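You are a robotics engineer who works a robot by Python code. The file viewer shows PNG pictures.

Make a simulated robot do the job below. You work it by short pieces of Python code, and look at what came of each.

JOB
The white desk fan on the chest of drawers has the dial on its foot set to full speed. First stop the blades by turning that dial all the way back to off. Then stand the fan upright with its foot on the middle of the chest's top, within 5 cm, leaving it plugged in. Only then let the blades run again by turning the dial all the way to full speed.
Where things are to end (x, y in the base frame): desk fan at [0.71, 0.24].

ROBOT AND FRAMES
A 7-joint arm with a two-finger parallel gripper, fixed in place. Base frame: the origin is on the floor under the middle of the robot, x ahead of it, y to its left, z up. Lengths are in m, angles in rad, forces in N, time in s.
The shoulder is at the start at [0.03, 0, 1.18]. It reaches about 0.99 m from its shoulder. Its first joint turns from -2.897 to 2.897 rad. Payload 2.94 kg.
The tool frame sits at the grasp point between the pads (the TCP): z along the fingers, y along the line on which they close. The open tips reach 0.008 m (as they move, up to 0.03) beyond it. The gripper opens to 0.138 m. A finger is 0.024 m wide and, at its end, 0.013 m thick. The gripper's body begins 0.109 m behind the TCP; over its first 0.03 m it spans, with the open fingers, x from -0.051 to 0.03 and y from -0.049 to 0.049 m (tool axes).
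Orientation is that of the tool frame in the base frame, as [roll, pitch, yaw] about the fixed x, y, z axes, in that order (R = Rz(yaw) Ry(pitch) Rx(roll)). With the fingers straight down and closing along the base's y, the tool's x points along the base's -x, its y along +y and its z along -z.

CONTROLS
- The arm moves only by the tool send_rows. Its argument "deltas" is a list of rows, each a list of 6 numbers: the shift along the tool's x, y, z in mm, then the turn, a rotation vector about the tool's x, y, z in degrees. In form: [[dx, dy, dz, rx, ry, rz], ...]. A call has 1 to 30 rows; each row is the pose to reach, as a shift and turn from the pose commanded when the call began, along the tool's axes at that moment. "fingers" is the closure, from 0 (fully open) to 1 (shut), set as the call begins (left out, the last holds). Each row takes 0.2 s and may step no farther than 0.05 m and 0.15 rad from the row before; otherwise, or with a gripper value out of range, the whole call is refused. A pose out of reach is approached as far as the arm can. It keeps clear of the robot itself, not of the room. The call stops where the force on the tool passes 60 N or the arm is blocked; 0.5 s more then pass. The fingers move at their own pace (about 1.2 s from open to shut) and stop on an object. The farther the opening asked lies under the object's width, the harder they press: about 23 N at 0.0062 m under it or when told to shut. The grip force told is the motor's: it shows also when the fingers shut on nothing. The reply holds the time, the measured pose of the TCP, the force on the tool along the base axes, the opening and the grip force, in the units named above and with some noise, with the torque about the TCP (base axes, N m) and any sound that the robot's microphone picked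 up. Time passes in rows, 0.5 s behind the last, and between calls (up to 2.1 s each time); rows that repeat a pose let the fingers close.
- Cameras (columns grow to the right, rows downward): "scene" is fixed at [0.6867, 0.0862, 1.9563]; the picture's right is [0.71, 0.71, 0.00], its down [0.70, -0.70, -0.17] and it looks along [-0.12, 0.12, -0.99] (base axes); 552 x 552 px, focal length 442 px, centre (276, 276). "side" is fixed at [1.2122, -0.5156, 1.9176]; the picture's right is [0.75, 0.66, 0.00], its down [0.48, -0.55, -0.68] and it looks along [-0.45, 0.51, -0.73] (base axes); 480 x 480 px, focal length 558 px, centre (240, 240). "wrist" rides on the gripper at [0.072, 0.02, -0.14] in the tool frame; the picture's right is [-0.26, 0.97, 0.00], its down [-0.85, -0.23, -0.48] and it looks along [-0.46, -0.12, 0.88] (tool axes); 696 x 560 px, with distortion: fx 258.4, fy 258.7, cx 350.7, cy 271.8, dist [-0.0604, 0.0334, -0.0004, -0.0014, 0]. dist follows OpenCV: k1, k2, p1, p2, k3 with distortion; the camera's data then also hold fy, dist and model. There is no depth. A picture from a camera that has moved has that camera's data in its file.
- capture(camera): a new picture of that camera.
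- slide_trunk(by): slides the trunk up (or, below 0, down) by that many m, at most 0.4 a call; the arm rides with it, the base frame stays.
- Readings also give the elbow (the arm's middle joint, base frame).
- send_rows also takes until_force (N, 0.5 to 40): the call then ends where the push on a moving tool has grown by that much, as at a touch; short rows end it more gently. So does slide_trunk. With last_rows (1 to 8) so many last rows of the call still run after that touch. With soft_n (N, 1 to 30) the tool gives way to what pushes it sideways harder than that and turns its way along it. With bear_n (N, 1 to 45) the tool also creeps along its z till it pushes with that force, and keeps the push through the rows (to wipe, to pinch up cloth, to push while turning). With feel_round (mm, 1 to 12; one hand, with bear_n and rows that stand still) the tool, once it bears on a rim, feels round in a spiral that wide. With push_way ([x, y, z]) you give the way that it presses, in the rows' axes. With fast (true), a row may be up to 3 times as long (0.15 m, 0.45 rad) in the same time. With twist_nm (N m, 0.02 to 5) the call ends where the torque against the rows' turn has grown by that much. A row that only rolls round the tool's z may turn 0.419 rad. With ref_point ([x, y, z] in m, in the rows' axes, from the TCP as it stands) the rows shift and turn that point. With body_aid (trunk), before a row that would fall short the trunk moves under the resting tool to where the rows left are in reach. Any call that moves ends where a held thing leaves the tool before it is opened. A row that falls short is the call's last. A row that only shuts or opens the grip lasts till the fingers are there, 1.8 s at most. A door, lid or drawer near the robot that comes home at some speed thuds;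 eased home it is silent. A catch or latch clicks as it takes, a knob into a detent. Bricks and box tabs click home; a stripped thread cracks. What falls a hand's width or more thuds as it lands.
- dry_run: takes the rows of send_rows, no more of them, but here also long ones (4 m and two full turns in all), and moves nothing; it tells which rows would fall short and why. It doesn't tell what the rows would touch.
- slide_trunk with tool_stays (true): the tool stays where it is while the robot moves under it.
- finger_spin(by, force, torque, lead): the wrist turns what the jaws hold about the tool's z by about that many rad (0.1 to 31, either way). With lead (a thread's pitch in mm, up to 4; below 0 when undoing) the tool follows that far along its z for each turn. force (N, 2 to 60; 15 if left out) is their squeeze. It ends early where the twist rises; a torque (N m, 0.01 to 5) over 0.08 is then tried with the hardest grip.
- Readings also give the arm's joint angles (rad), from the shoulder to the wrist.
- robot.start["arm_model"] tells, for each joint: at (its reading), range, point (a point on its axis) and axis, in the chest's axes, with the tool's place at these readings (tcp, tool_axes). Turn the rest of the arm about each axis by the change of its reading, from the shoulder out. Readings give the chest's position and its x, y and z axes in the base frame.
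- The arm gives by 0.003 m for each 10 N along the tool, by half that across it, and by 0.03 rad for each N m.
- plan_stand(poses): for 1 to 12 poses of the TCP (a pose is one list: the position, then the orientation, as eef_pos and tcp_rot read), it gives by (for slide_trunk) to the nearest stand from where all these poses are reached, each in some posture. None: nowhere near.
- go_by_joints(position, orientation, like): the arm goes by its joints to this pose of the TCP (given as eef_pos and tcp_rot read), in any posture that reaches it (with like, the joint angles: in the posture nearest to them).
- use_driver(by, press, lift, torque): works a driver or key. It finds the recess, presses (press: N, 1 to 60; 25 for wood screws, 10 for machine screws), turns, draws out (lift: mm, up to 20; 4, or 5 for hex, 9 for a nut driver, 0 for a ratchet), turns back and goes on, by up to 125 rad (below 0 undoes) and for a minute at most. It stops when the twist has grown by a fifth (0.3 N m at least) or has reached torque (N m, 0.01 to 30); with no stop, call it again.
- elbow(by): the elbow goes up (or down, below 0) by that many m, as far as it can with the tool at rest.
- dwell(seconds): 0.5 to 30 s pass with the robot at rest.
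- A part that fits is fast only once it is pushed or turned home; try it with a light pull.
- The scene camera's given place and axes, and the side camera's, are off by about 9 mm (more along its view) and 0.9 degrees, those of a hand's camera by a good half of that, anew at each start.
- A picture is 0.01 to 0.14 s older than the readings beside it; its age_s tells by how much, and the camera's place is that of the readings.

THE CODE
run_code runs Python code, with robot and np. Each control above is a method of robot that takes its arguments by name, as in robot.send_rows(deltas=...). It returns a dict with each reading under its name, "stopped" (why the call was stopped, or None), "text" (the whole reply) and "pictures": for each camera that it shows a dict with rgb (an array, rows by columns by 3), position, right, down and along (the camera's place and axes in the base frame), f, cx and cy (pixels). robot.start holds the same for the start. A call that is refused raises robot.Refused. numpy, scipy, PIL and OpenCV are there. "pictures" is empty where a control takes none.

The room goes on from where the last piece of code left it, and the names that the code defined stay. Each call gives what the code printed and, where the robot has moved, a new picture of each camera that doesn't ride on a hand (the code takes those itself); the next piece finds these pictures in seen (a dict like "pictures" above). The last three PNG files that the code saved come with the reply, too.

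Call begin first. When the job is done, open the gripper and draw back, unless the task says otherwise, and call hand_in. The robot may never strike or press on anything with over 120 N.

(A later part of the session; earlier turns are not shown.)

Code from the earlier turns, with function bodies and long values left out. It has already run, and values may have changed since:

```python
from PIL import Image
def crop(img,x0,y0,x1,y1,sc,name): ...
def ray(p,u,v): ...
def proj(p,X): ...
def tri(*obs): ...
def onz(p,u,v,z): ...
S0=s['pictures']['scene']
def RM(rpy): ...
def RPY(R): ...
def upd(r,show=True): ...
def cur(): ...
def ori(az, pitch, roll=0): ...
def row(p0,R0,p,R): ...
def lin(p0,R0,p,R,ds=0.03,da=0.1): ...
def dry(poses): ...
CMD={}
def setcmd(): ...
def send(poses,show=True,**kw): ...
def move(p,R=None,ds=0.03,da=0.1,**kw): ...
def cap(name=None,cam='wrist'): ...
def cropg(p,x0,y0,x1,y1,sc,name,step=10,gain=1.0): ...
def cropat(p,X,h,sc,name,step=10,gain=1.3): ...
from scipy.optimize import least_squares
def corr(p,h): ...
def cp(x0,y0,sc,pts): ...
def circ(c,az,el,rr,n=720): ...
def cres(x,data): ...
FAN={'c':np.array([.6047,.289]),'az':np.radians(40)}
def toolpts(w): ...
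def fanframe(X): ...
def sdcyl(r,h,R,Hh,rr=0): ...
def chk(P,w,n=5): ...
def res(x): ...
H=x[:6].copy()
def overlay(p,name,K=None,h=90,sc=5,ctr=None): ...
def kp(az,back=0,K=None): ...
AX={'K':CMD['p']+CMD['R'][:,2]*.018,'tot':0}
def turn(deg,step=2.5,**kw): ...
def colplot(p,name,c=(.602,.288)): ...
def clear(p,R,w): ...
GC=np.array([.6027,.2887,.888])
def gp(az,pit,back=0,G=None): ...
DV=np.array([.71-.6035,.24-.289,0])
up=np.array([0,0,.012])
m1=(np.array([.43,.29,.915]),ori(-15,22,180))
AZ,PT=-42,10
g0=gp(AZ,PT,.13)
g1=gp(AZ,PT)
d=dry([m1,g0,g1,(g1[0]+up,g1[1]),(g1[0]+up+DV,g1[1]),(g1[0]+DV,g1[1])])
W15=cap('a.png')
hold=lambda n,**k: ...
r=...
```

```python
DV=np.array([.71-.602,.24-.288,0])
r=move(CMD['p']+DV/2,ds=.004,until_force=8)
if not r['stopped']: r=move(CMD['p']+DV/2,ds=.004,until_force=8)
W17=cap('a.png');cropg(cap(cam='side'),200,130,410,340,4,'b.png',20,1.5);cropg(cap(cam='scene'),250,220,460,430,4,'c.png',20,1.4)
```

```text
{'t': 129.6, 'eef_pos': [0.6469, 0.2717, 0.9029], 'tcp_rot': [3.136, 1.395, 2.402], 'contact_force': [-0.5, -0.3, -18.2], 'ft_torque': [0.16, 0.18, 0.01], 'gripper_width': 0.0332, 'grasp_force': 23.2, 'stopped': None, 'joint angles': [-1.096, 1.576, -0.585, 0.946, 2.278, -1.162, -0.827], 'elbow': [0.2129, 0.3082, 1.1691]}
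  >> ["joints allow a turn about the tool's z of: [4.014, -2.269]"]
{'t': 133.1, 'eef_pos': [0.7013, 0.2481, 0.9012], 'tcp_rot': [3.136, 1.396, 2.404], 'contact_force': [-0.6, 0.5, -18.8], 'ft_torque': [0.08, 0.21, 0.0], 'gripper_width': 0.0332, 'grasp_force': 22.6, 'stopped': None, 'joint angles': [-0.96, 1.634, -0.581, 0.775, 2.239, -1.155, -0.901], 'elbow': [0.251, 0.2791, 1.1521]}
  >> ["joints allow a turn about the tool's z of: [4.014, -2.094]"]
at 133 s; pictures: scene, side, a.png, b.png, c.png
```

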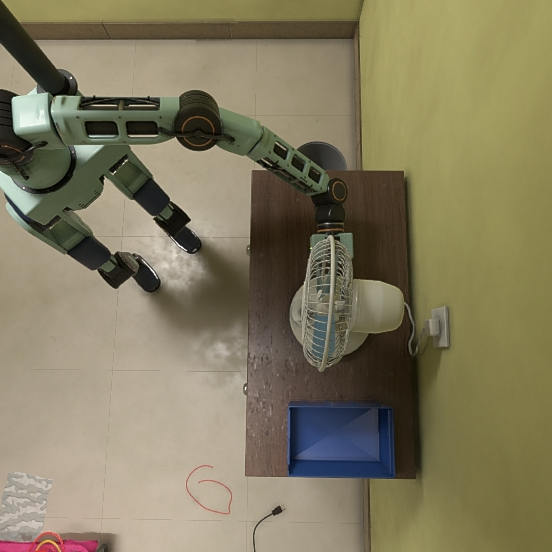

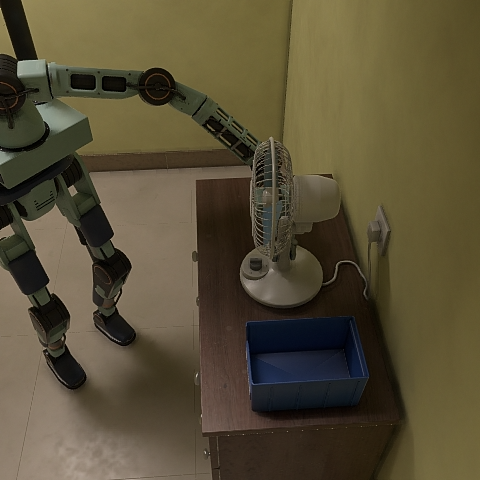

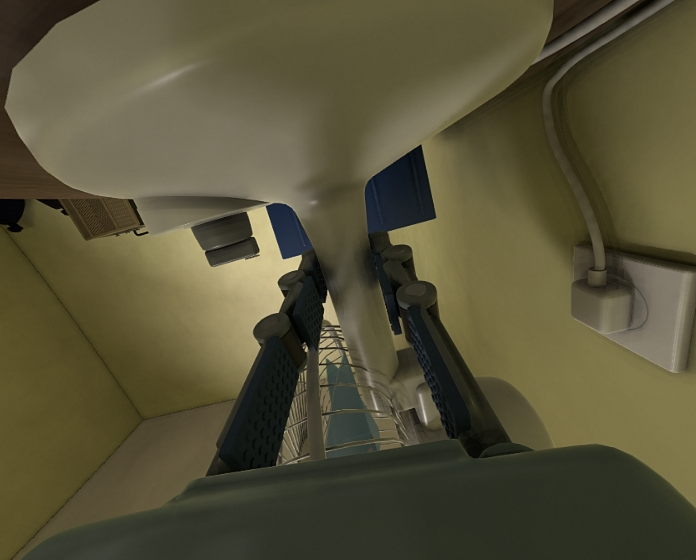

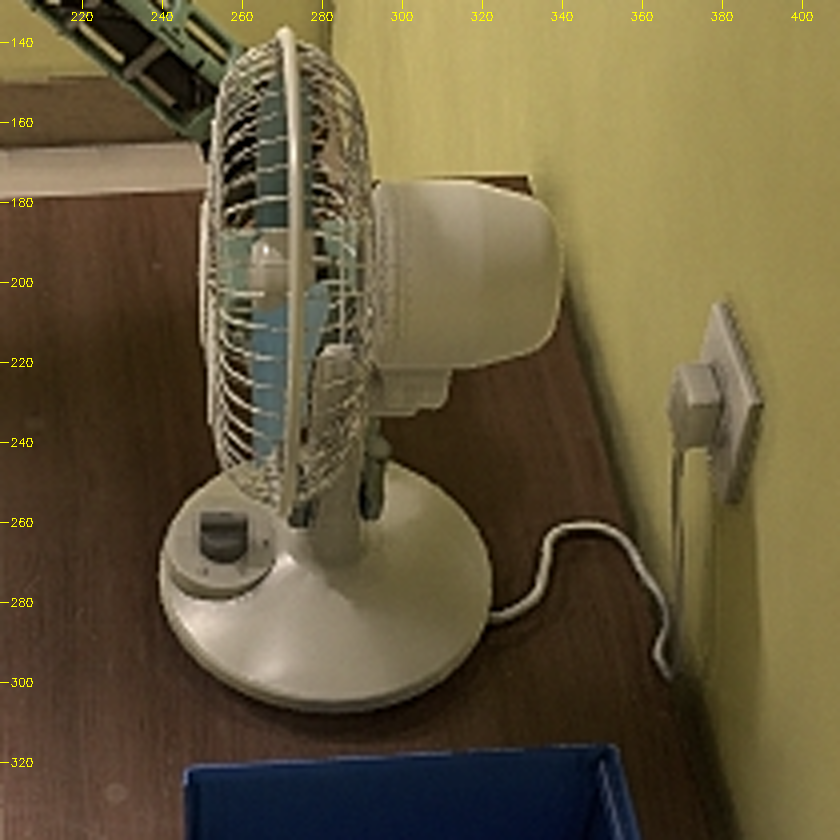

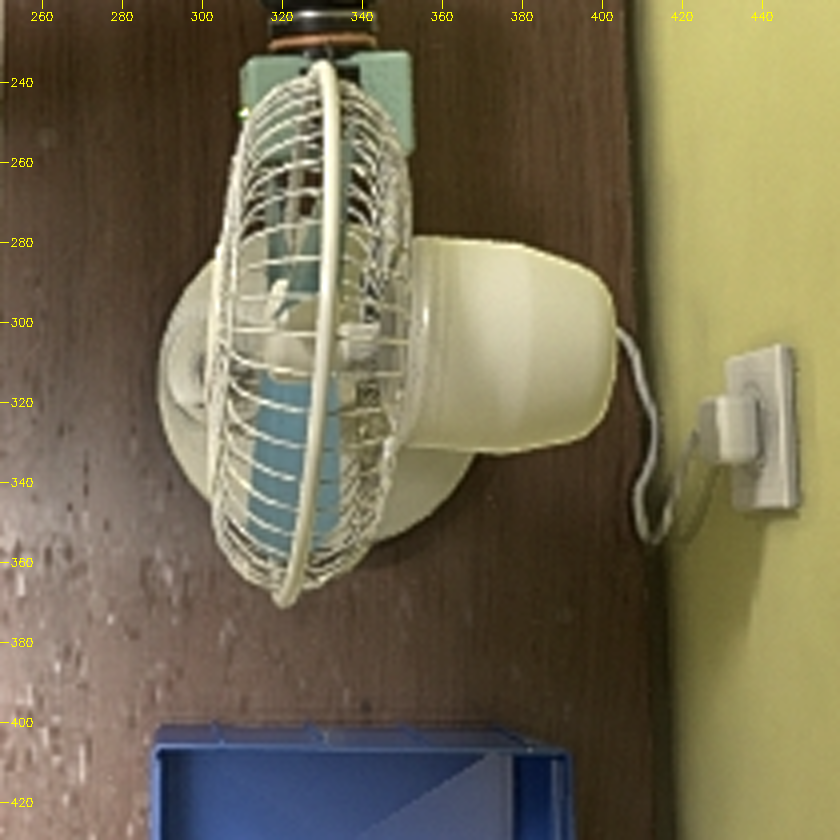

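```python
r=move(CMD['p']-[0,0,.018],ds=.001,until_force=8)
for i in range(8):
    r=upd(robot.dwell(seconds=.6),False);fz=r['contact_force'][2];print(r['eef_pos'],r['contact_force'],r['ft_torque'])
    if fz>-3: break
    move(CMD['p']-[0,0,.001],ds=.0005,show=False)
```

```text
{'t': 137.2, 'eef_pos': [0.7006, 0.2466, 0.8901], 'tcp_rot': [3.133, 1.399, 2.402], 'contact_force': [1.0, -0.7, -12.6], 'ft_torque': [0.03, 0.25, 0.22], 'gripper_width': 0.0328, 'grasp_force': 22.2, 'stopped': "stopped in row 18: the force on the tool changed by as much as was asked; the commanded pose now lies on the row's line, as far along as the tool got", 'joint angles': [-0.944, 1.669, -0.572, 0.728, 2.232, -1.169, -0.899], 'elbow': [0.2552, 0.2762, 1.136]}
  >> ["joints allow a turn about the tool's z of: [4.014, -2.094]", "stopped in row 18: the force on the tool changed by as much as was asked; the commanded pose now lies on the row's line, as far along as the tool got"]
[0.7004, 0.2466, 0.8901] [1.1, -0.1, -14.7] [0.1, 0.05, 0.12]
[0.7002, 0.2468, 0.8901] [-1.3, -2.4, -10.8] [0.12, 0.13, 0.19]
[0.7002, 0.247, 0.8901] [-1.6, -1.1, -7.9] [0.0, 0.13, -0.33]
[0.7002, 0.247, 0.8901] [0.6, -3.0, -6.4] [0.0, -0.09, -0.12]
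[0.7001, 0.247, 0.8901] [3.3, -1.7, -3.0] [0.05, -0.18, 0.36]
[0.7001, 0.2471, 0.8901] [0.4, -0.8, 2.4] [-0.17, 0.24, 0.06]
at 144 s; pictures: scene, side
```

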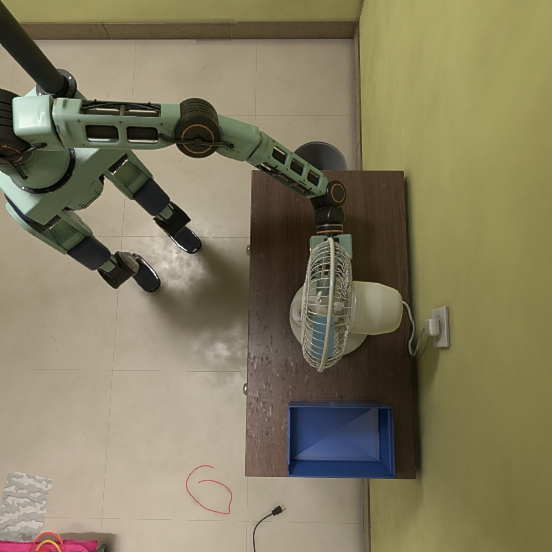

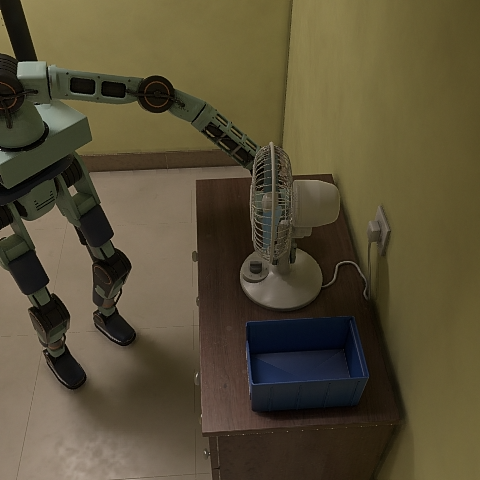

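```python
print(CMD['p'])
move(CMD['p']+[0,0,.001],show=False)
hold(4,fingers=.72);hold(4,fingers=.57)
G2=np.array([.7095,.2395,.887])
move(*gp(AZ,PT,0,G2),ds=.002,show=False)
r=move(*gp(AZ,PT,.13,G2),ds=.005,until_force=4)
W18=cap('a.png');colplot(W18,'b.png',G2[:2])
```

```text
[0.7006 0.2466 0.8851]
{'t': 147.5, 'eef_pos': [0.7008, 0.2488, 0.8882], 'tcp_rot': [3.126, 1.399, 2.392], 'contact_force': [0.1, -1.2, -0.1], 'ft_torque': [0.0, 0.0, -0.03], 'gripper_width': 0.0384, 'grasp_force': 0.1, 'stopped': None, 'joint angles': [-0.93, 1.684, -0.564, 0.688, 2.231, -1.192, -0.913], 'elbow': [0.2585, 0.2738, 1.1336]}
  >> ['mean force: [-0.13, -0.04, -0.5]', "joints allow a turn about the tool's z of: [4.014, -2.094]"]
{'t': 148.7, 'eef_pos': [0.7007, 0.2487, 0.8877], 'tcp_rot': [3.126, 1.399, 2.392], 'contact_force': [-0.4, 0.1, -0.2], 'ft_torque': [0.0, -0.02, -0.03], 'gripper_width': 0.0592, 'grasp_force': 0.0, 'stopped': None, 'joint angles': [-0.93, 1.686, -0.562, 0.686, 2.231, -1.192, -0.913], 'elbow': [0.2585, 0.2738, 1.1336]}
  >> ['mean force: [-0.27, -0.03, 0.11]', "joints allow a turn about the tool's z of: [4.014, -2.094]"]
{'t': 155.2, 'eef_pos': [0.6075, 0.335, 0.91], 'tcp_rot': [3.123, 1.391, 2.389], 'contact_force': [0.9, 0.3, -0.6], 'ft_torque': [0.02, -0.01, 0.0], 'gripper_width': 0.0592, 'grasp_force': 0.1, 'stopped': None, 'joint angles': [-1.129, 1.614, -0.506, 0.759, 2.293, -1.34, -0.901], 'elbow': [0.1985, 0.3166, 1.1622]}
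  >> ["joints allow a turn about the tool's z of: [4.014, -2.094]"]
at 155 s; pictures: scene, side, a.png, b.png
```

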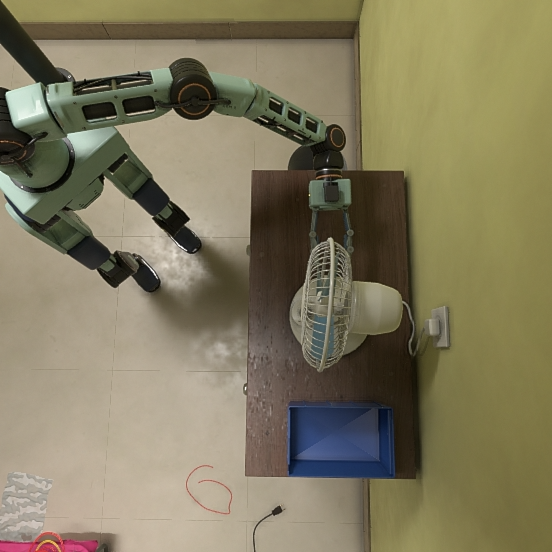

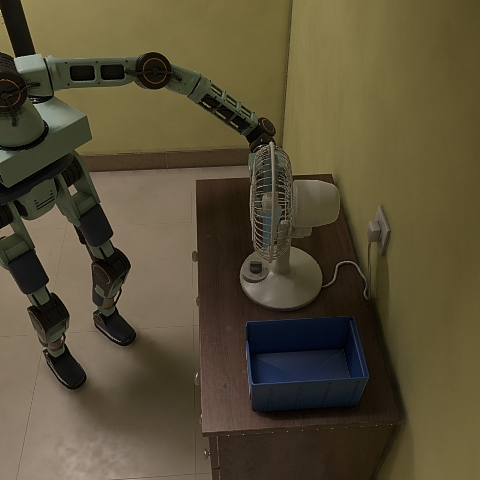

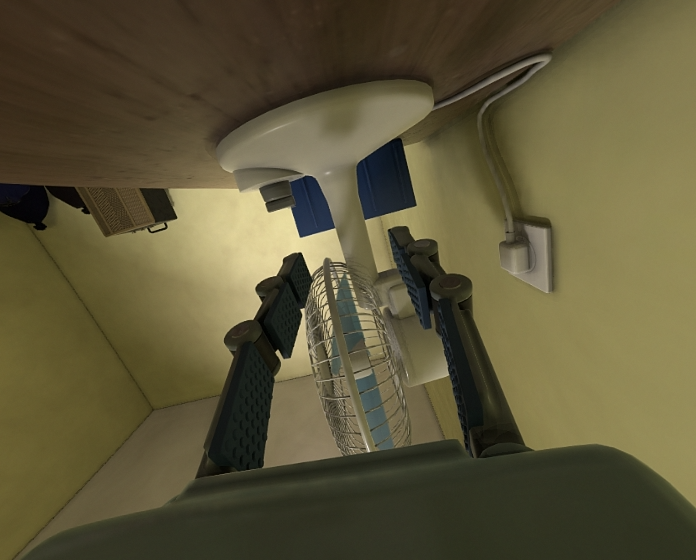

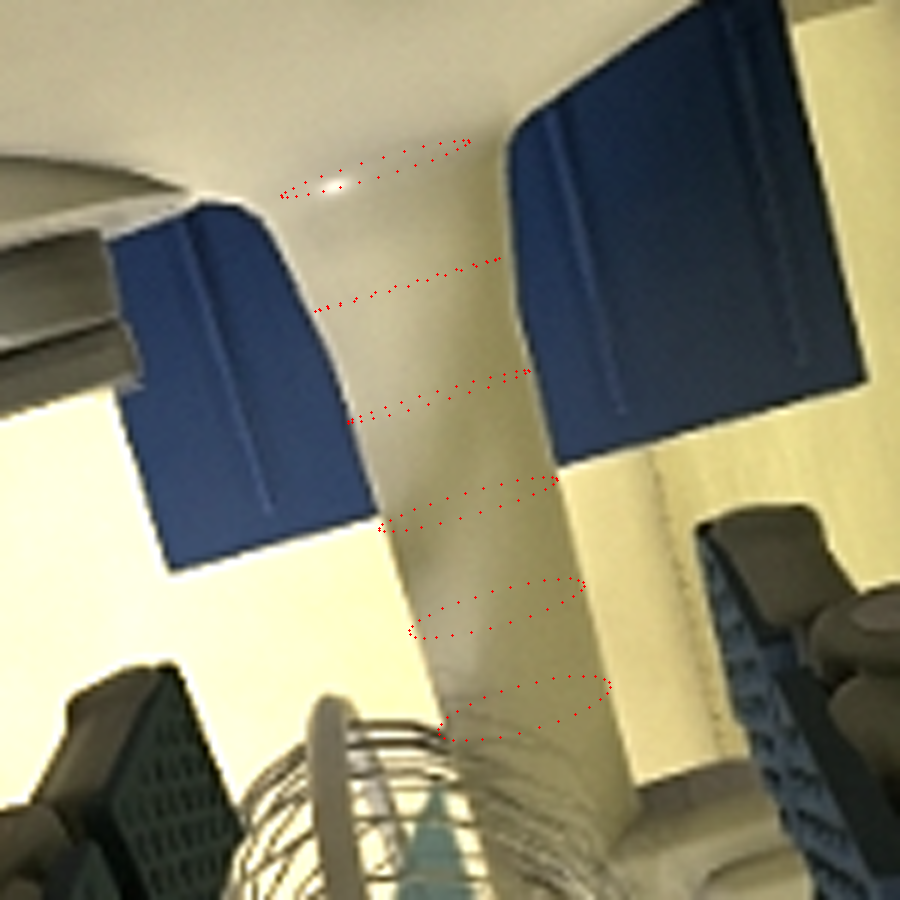

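```python
FAN['c']=np.array([.710,.240]);KN=np.array([.5517+.108,.2448-.048,.856])
a0=(np.array([.56,.34,.915]),ori(-38,15,180));a1=kp(-18,.11);a2=kp(12,.10);a3=kp(42,.09)
chk(lin(*cur(),*a0)+lin(*a0,*a1)+lin(*a1,*a2)+lin(*a2,*a3),.06,5)
d=dry([a0,a1,a2,a3,kp(42),kp(22),kp(2),kp(-20)])
if 'every row' in d['text']:
    move(*a0,ds=.015,da=.06,show=False);move(*a1,ds=.015,da=.06,fingers=.69);hold(2,show=False);V1=cap();overlay(V1,'a.png',KN,h=60,sc=7)
    move(*a2,ds=.015,da=.06,show=False);move(*a3,ds=.015,da=.06);hold(2,show=False);V2=cap();overlay(V2,'b.png',KN,h=60,sc=7)
```

```text
[('cam-top', 0.0458), ('finger-cage', 0.0532), ('finger-pod', 0.061), ('finger-knob', 0.0641), ('link-cage', 0.0694)]
every row is in reach
{'t': 158.5, 'eef_pos': [0.5494, 0.2348, 0.9083], 'tcp_rot': [3.139, 1.135, 2.822], 'contact_force': [0.5, 0.3, -0.4], 'ft_torque': [-0.02, 0.02, -0.01], 'gripper_width': 0.0423, 'grasp_force': 0.1, 'stopped': None, 'joint angles': [-1.541, 1.318, -0.833, 1.941, 1.614, -0.339, -0.031], 'elbow': [0.0648, 0.3541, 1.268]}
  >> ["joints allow a turn about the tool's z of: [4.014, -2.967]"]
{'t': 163.6, 'eef_pos': [0.5858, 0.1321, 0.8999], 'tcp_rot': [-3.139, 1.132, -2.412], 'contact_force': [-0.1, -0.1, 0.2], 'ft_torque': [-0.02, 0.01, -0.01], 'gripper_width': 0.0423, 'grasp_force': 0.0, 'stopped': None, 'joint angles': [-0.813, 1.473, -0.969, 2.093, -0.389, -1.691, 0.855], 'elbow': [0.2993, 0.2431, 1.2106]}
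  >> ["joints allow a turn about the tool's z of: [5.76, -4.363]"]
at 164 s; pictures: scene, side, a.png, b.png
```

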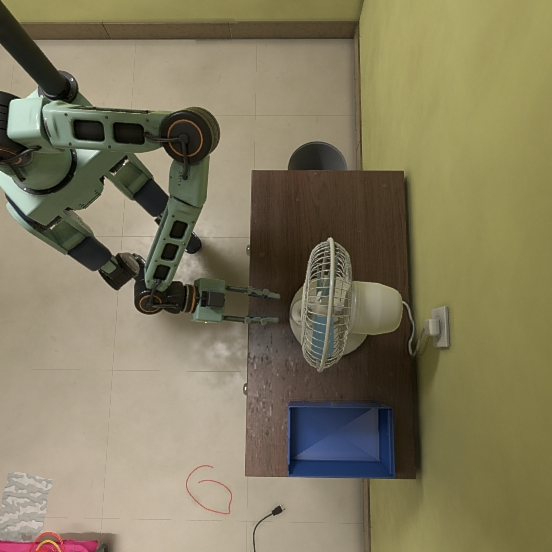

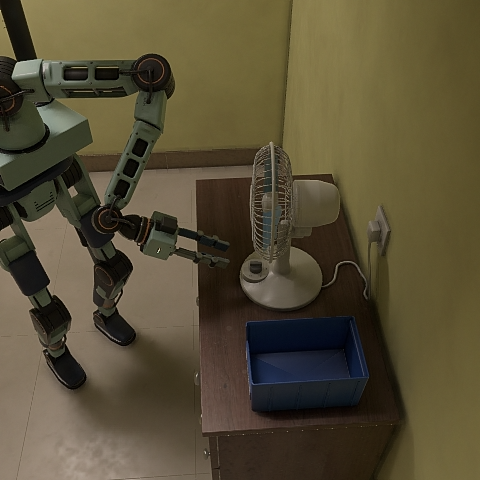

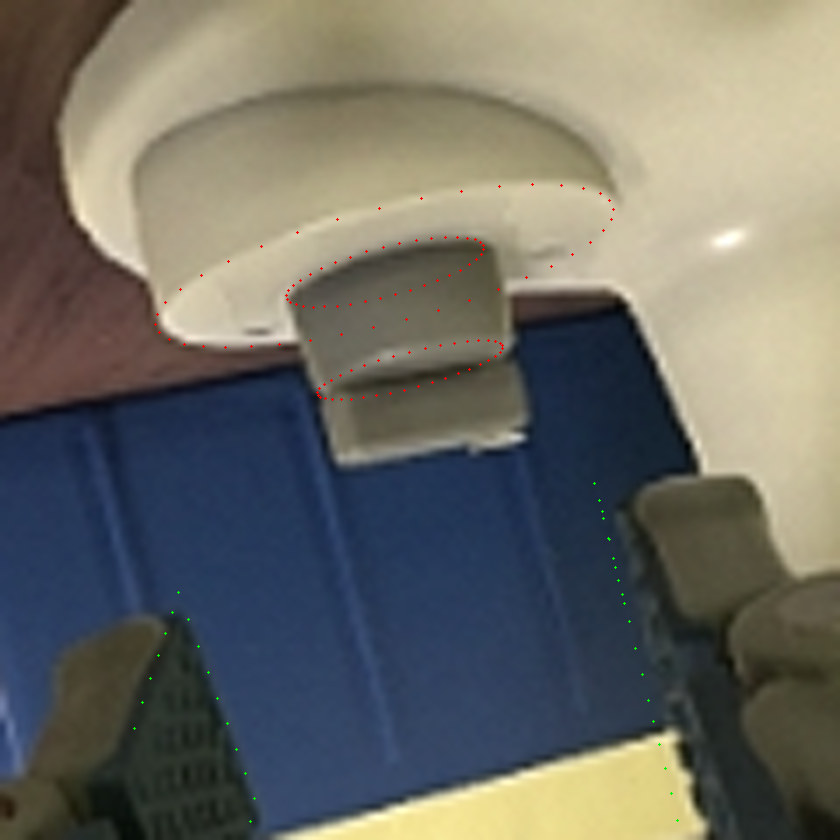

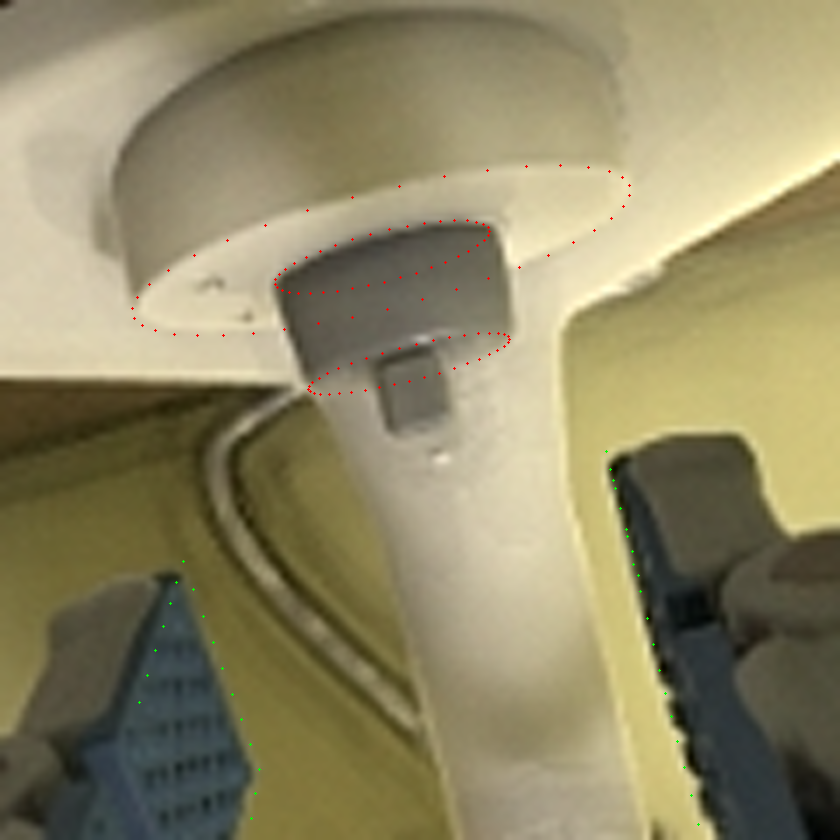

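```python
KN[1]-=.0003
chk([kp(a) for a in np.arange(-24,44,4)],.043,5)
r=move(*kp(42,0),ds=.005,until_force=3)
if not r['stopped']:
    V3=cap();overlay(V3,'a.png',KN)
    r=hold(6,fingers=.84)
    AX['K']=KN.copy()
    if .028<r['gripper_width']<.034:
        for i in range(4):
            r=turn(-15,twist_nm=.3)
            if r['stopped'] or np.linalg.norm(r['contact_force'])>10: break
    V4=cap('c.png');overlay(V4,'b.png',KN)
```

```text
[('finger-pod', 0.0031), ('finger-knob', 0.0046), ('finger-foot', 0.0101), ('finger-col', 0.0105), ('body-cage', 0.018)]
{'t': 168.1, 'eef_pos': [0.648, 0.1883, 0.8623], 'tcp_rot': [-3.139, 1.134, -2.412], 'contact_force': [0.4, 0.3, 0.2], 'ft_torque': [0.02, -0.03, 0.02], 'gripper_width': 0.0423, 'grasp_force': 0.0, 'stopped': None, 'joint angles': [-0.815, 1.504, -0.901, 1.84, -0.337, -1.454, 0.89], 'elbow': [0.2955, 0.2443, 1.196]}
  >> ["joints allow a turn about the tool's z of: [5.585, -4.363]"]
{'t': 169.9, 'eef_pos': [0.6476, 0.1879, 0.8616], 'tcp_rot': [-3.133, 1.134, -2.414], 'contact_force': [1.9, -1.7, 0.6], 'ft_torque': [-0.02, -0.05, -0.03], 'gripper_width': 0.0315, 'grasp_force': 18.5, 'stopped': None, 'joint angles': [-0.813, 1.506, -0.902, 1.84, -0.335, -1.452, 0.89], 'elbow': [0.2949, 0.2423, 1.1919]}
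  >> ['mean force: [1.32, -1.71, -0.07]', "joints allow a turn about the tool's z of: [5.585, -4.363]"]
az 26.6 F [ 3.8 -2.8  0.4] Tk [-0.11 -0.08 -0.03] w 0.0315 19.1 j [-0.942, 1.408, -0.826, 1.958, -0.127, -1.208, 0.892] None []
az 11.6 F [ 3.  -3.3  0. ] Tk [-0.09 -0.08 -0.06] w 0.0315 18.8 j [-1.063, 1.354, -0.763, 1.967, 0.157, -0.913, 0.843] None []
az -3.6 F [ 1.7 -3.1 -0.6] Tk [-0.02 -0.03 -0.01] w 0.0315 18.3 j [-1.215, 1.395, -0.796, 1.878, 0.543, -0.569, 0.756] None []
az -18.2 F [ 3.1 -2.   0. ] Tk [-0.25  0.01  0.04] w 0.0315 18.9 j [-1.442, 1.662, -1.087, 1.716, 1.079, -0.03, 0.66] None ['heard: click']
at 176 s; pictures: scene, side, a.png, c.png, b.png
```

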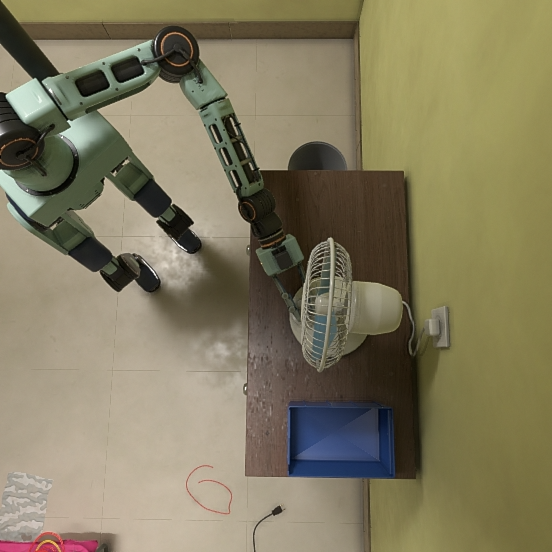

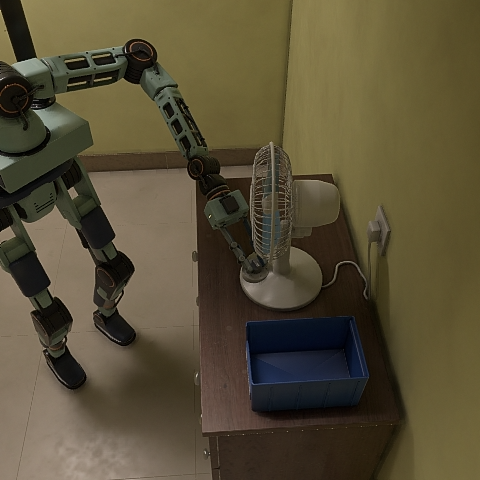

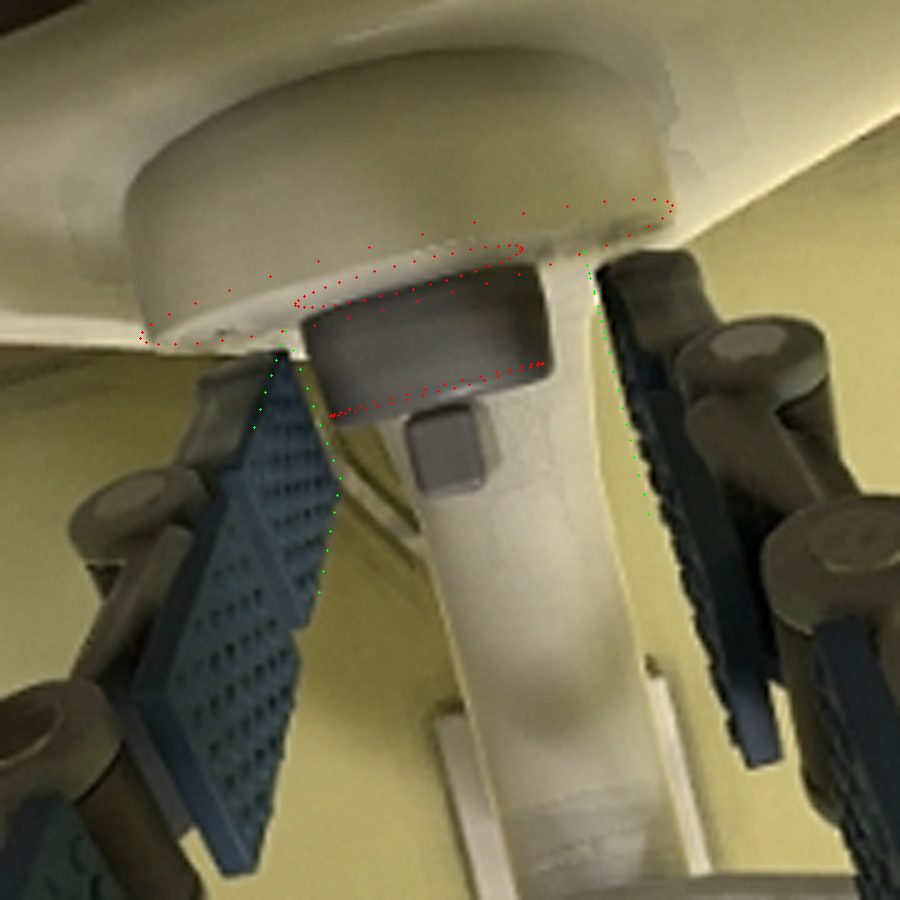

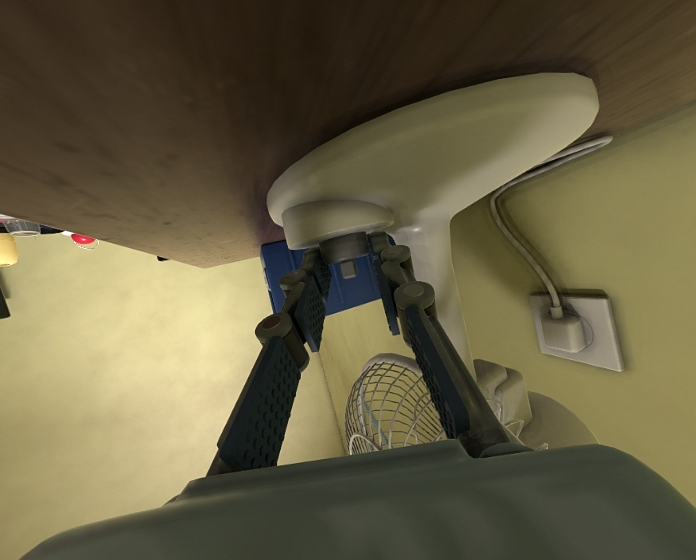

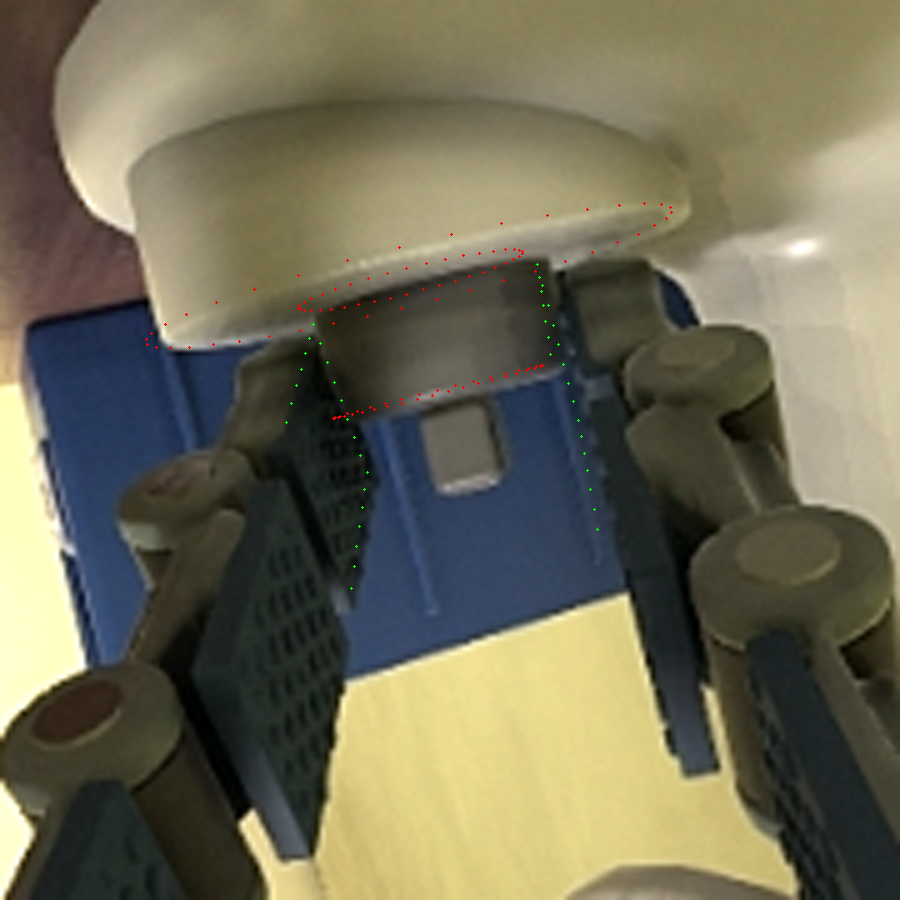

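```python
hold(4,fingers=.69,show=False)
turn(20,step=2);turn(23,step=2.5);turn(22,step=2.5)
move(CMD['p']+np.array([.0005,-.0005,0]),show=False);AX['K']=AX['K']+[.0005,-.0005,0]
V5=cap();overlay(V5,'a.png',KN)
r=hold(6,fingers=.84)
if .028<r['gripper_width']<.034:
    for d in (17,17,17):
        r=turn(-d,twist_nm=.3)
        if r['stopped'] or np.linalg.norm(r['contact_force'])>10: break
    else:
        for i in range(6):
            r=turn(-3,step=1,twist_nm=.15)
            p,R=cur();Tz=(np.array(r['ft_torque'])+np.cross(p-AX['K'],r['contact_force']))[2]
            if r['stopped'] or Tz>.15: break
V6=cap('c.png');overlay(V6,'b.png',KN)
```

```text
az 1.8 F [-0.2  0.1  0.4] Tk [-0.02  0.02 -0.  ] w 0.0422 0.0 j [-1.141, 1.354, -0.747, 1.918, 0.403, -0.707, 0.766] None []
az 24.8 F [-0.3  0.  -0.5] Tk [ 0.   -0.01  0.01] w 0.0422 0.1 j [-0.925, 1.377, -0.773, 1.957, -0.098, -1.171, 0.841] None []
az 46.6 F [ 0.2 -0.6 -0.2] Tk [ 0.01  0.02 -0.  ] w 0.0422 0.0 j [-0.744, 1.478, -0.894, 1.796, -0.45, -1.503, 0.845] None []
{'t': 188.9, 'eef_pos': [0.6494, 0.1841, 0.8615], 'tcp_rot': [3.14, 1.132, -2.323], 'contact_force': [1.4, -0.4, 0.6], 'ft_torque': [-0.01, -0.06, -0.06], 'gripper_width': 0.0312, 'grasp_force': 21.1, 'stopped': None, 'joint angles': [-0.745, 1.478, -0.908, 1.798, -0.457, -1.511, 0.857], 'elbow': [0.3114, 0.2226, 1.1931]}
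  >> ['mean force: [0.77, -0.78, 0.46]', "joints allow a turn about the tool's z of: [5.934, -4.363]"]
az 29.6 F [ 2.8 -2.  -0.1] Tk [-0.01  0.01  0.01] w 0.0312 20.5 j [-0.887, 1.4, -0.805, 1.939, -0.187, -1.258, 0.852] None []
az 12.6 F [ 2.1 -2.1 -0.6] Tk [ 0.07 -0.04 -0.05] w 0.0312 20.8 j [-1.028, 1.335, -0.735, 1.972, 0.141, -0.948, 0.806] None []
az -4.2 F [ 1.3 -2.3  0.7] Tk [ 0.05 -0.   -0.02] w 0.0312 21.2 j [-1.194, 1.37, -0.764, 1.874, 0.592, -0.576, 0.684] None []
az -7.6 F [ 2.4 -3.6  0.9] Tk [ 0.07 -0.03 -0.03] w 0.0312 21.2 j [-1.243, 1.389, -0.808, 1.85, 0.686, -0.478, 0.665] None []
az -10.2 F [-0.3 -2.3  0.6] Tk [-0.05  0.05 -0.02] w 0.0312 20.8 j [-1.278, 1.419, -0.843, 1.822, 0.78, -0.403, 0.635] None []
az -12.9 F [-0.2 -3.3  1.4] Tk [ 0.02 -0.03  0.06] w 0.0312 20.8 j [-1.321, 1.464, -0.894, 1.791, 0.894, -0.309, 0.599] None ['heard: click']
az -13.3 F [ 1.4 -0.4  1.7] Tk [ 0.02  0.15 -0.02] w 0.0312 20.6 j [-1.326, 1.473, -0.904, 1.785, 0.915, -0.291, 0.592] stopped in row 2: the torque grew by the amount asked; the commanded pose is now the measured one ['stopped in row 2: the torque grew by the amount asked; the commanded pose is now the measured one']
at 198 s; pictures: scene, side, a.png, c.png, b.png
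```

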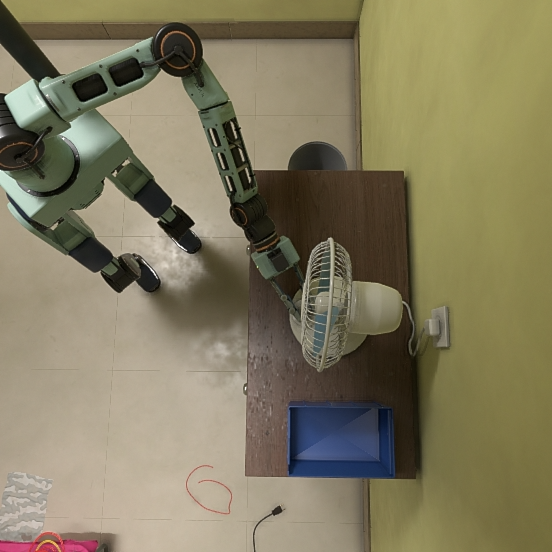

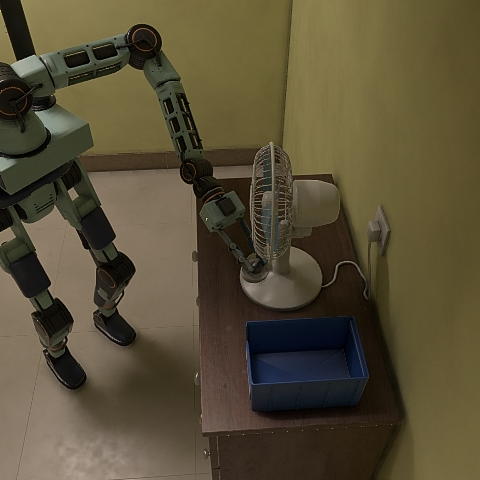

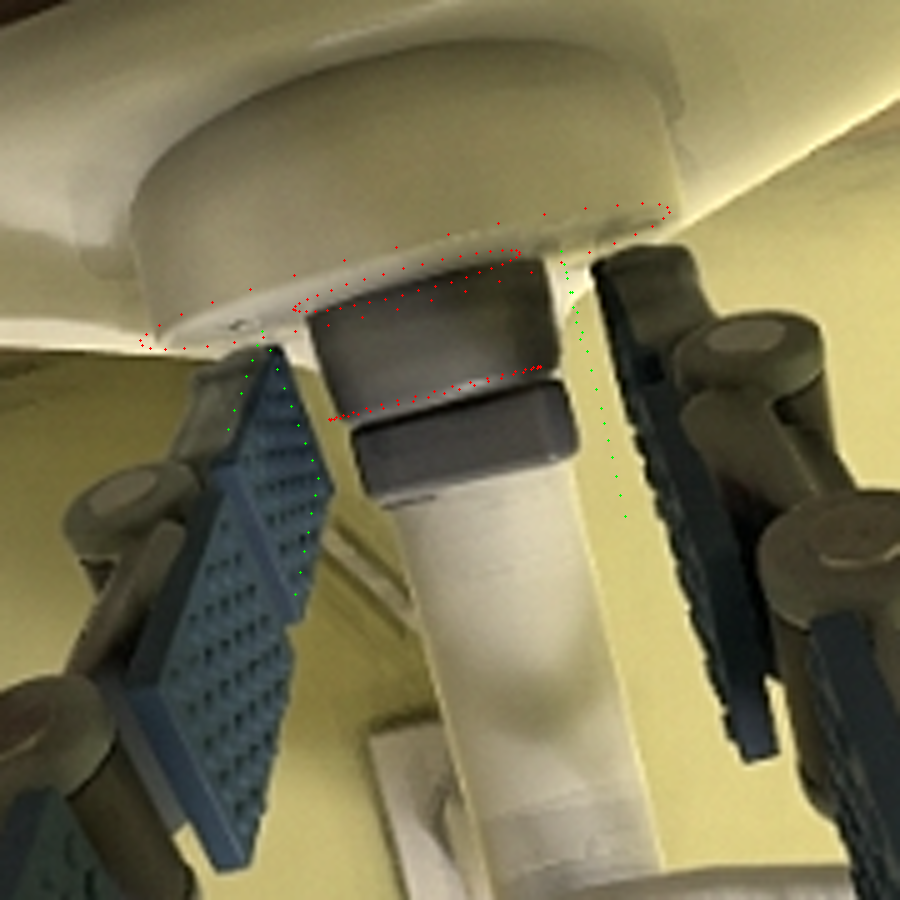

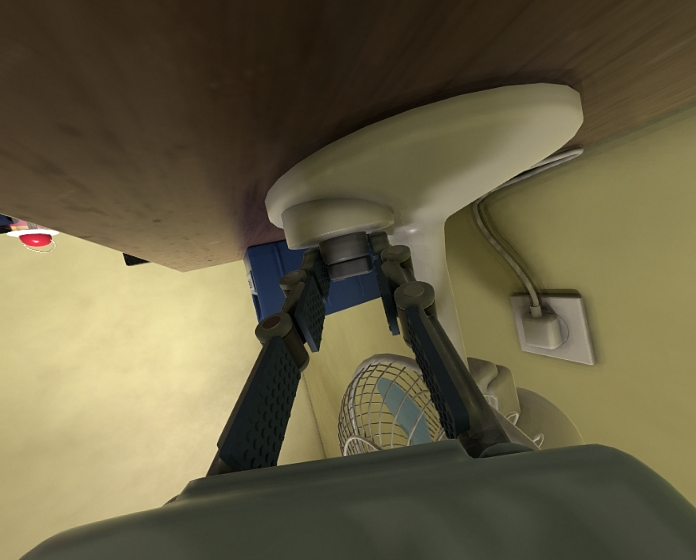

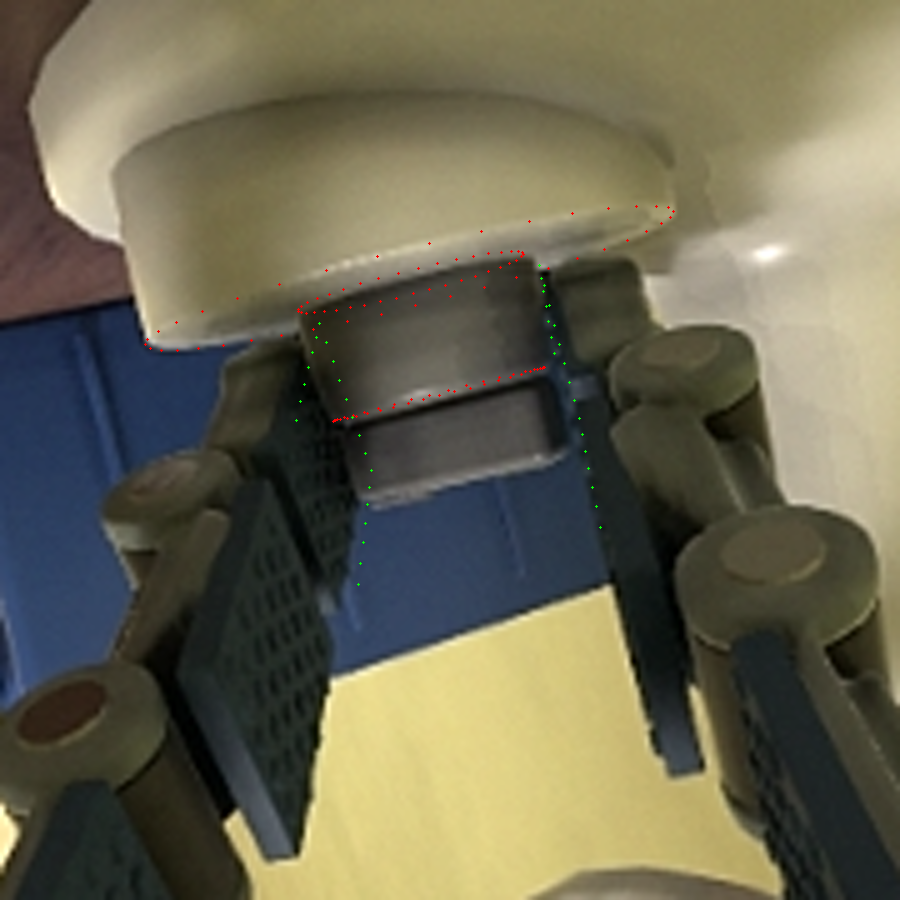

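```python
hold(4,fingers=.69,show=False)
r=move(CMD['p']-CMD['R'][:,2]*.12,ds=.005,until_force=4)
b1=(np.array([.48,.20,.95]),ori(5,45,180));b2=(np.array([.51,.10,.97]),ori(42,80,180))
chk(lin(*cur(),*b1)+lin(*b1,*b2),.138,4)
d=dry([b1,b2])
if 'every row' in d['text'] and not r['stopped']:
    move(*b1,ds=.015,da=.06,show=False);move(*b2,ds=.015,da=.05,fingers=0)
    V7=cap('c.png');cropat(corr(V7,H),KN,50,9,'a.png')
```

```text
{'t': 206.3, 'eef_pos': [0.5374, 0.2257, 0.9126], 'tcp_rot': [3.141, 1.134, 2.908], 'contact_force': [0.3, 0.2, 0.3], 'ft_torque': [0.01, -0.03, 0.01], 'gripper_width': 0.0429, 'grasp_force': 0.1, 'stopped': None, 'joint angles': [-1.656, 1.358, -0.96, 2.077, 1.044, -0.239, 0.557], 'elbow': [0.0267, 0.358, 1.2361]}
  >> ["joints allow a turn about the tool's z of: [3.142, -4.363]"]
[('finger-cage', 0.0684), ('link-cage', 0.0857), ('cam-top', 0.0963), ('finger-top', 0.1027)]
every row is in reach
{'t': 212.9, 'eef_pos': [0.5082, 0.0997, 0.9704], 'tcp_rot': [3.141, 0.171, -2.403], 'contact_force': [0.1, 0.1, -0.4], 'ft_torque': [0.02, 0.03, 0.02], 'gripper_width': 0.1378, 'grasp_force': 0.1, 'stopped': None, 'joint angles': [0.478, 0.63, 0.792, 1.958, -0.593, 0.641, -0.094], 'elbow': [0.2492, -0.0842, 1.4564]}
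  >> ["joints allow a turn about the tool's z of: [4.538, -3.316]"]
at 213 s; pictures: scene, side, c.png, a.png
```

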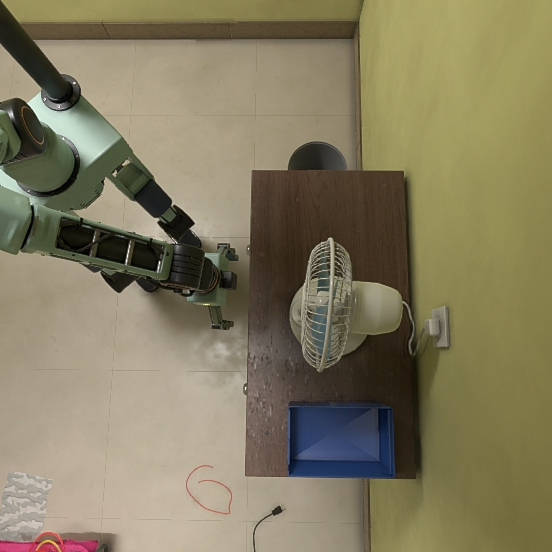

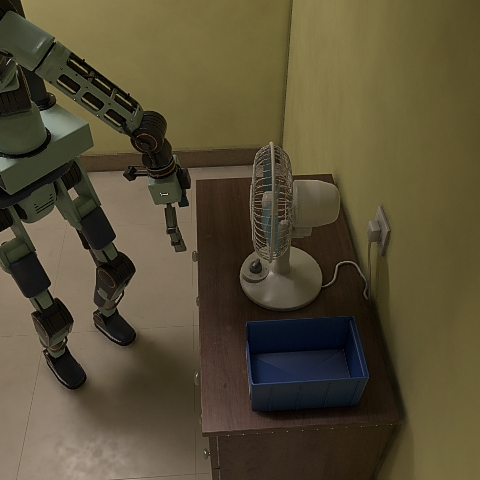

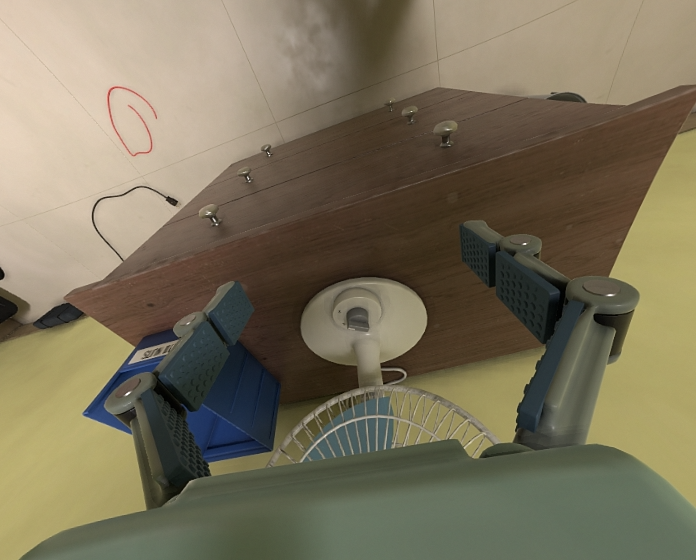

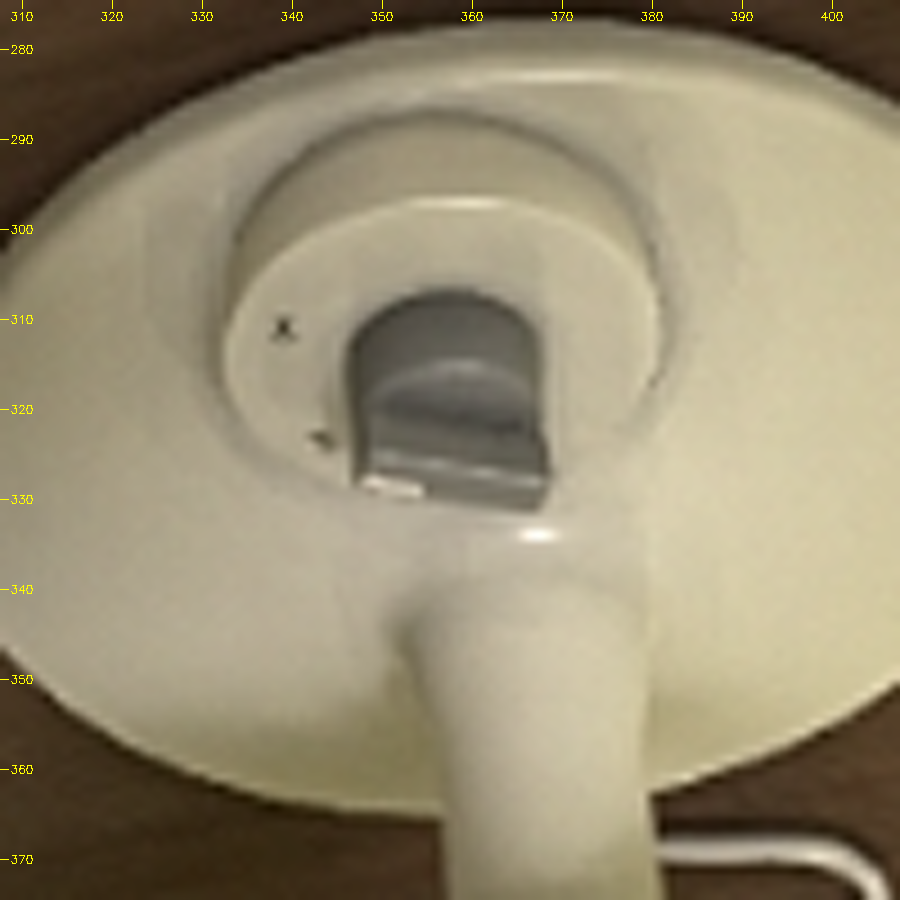

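```python
q=corr(V7,H)
foot=[(q,[(301,326),(310,300),(331,284),(368,276.5),(400,283),(421,299),(427.5,319)])]
so=least_squares(lambda y:cres(np.r_[y[0],y[1],.801,0,np.pi/2,y[2]],foot),[.71,.24,.105],x_scale=.01);print('foot centre, radius',so.x)
move([.46,.10,1.17],ori(42,85,180),ds=.02)
ims=[]
for t in (.6,.7,.9):
    upd(robot.dwell(seconds=t),False);ims.append(cap()['rgb'])
Image.fromarray(np.hstack([im[230:470,240:500] for im in ims])).save('a.png')
sc=cap(cam='scene');Image.fromarray(np.hstack([S0['rgb'][130:500,230:470],sc['rgb'][130:500,230:470]])).resize((960,740)).save('b.png')
```

```text
foot centre, radius [0.7125 0.242  0.1072]
{'t': 217.7, 'eef_pos': [0.4592, 0.0993, 1.1702], 'tcp_rot': [-3.139, 0.093, -2.405], 'contact_force': [0.4, 0.7, 0.8], 'ft_torque': [-0.01, 0.03, -0.03], 'gripper_width': 0.1378, 'grasp_force': 0.0, 'stopped': None, 'joint angles': [0.777, 0.25, 1.133, 1.815, -0.211, 1.14, -0.321], 'elbow': [0.1251, -0.0475, 1.5273]}
  >> ["joints allow a turn about the tool's z of: [3.491, -3.491]"]
at 220 s; pictures: scene, side, a.png, b.png
```

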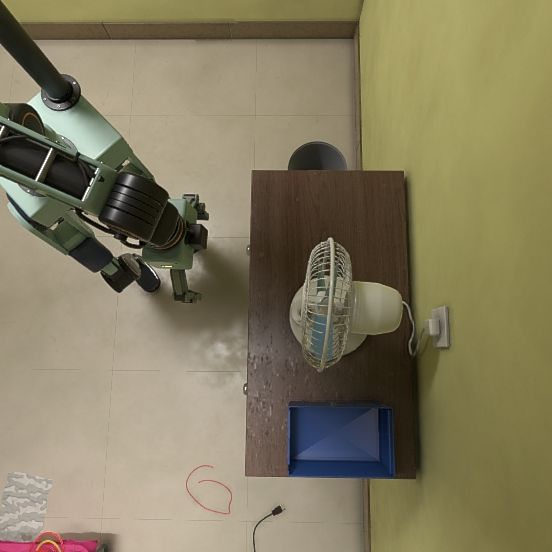

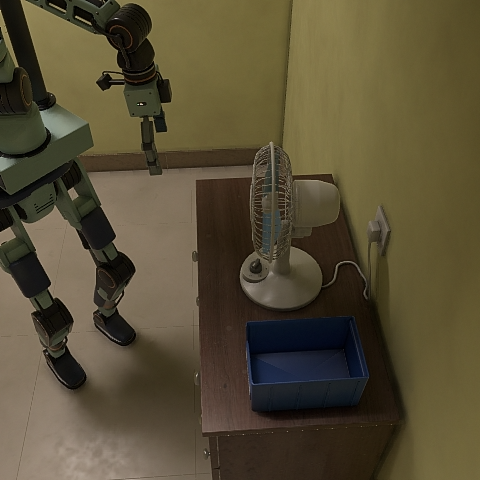

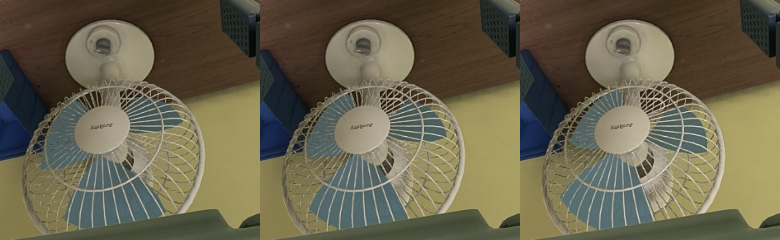

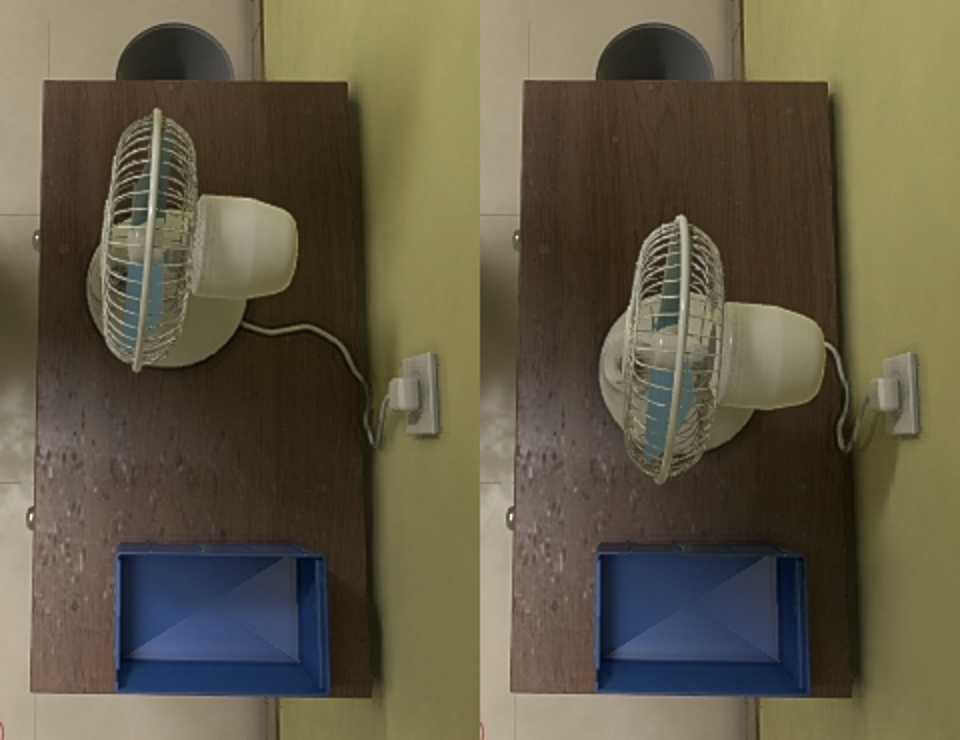

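Request:
hand_in()

```text
Handed in.
```

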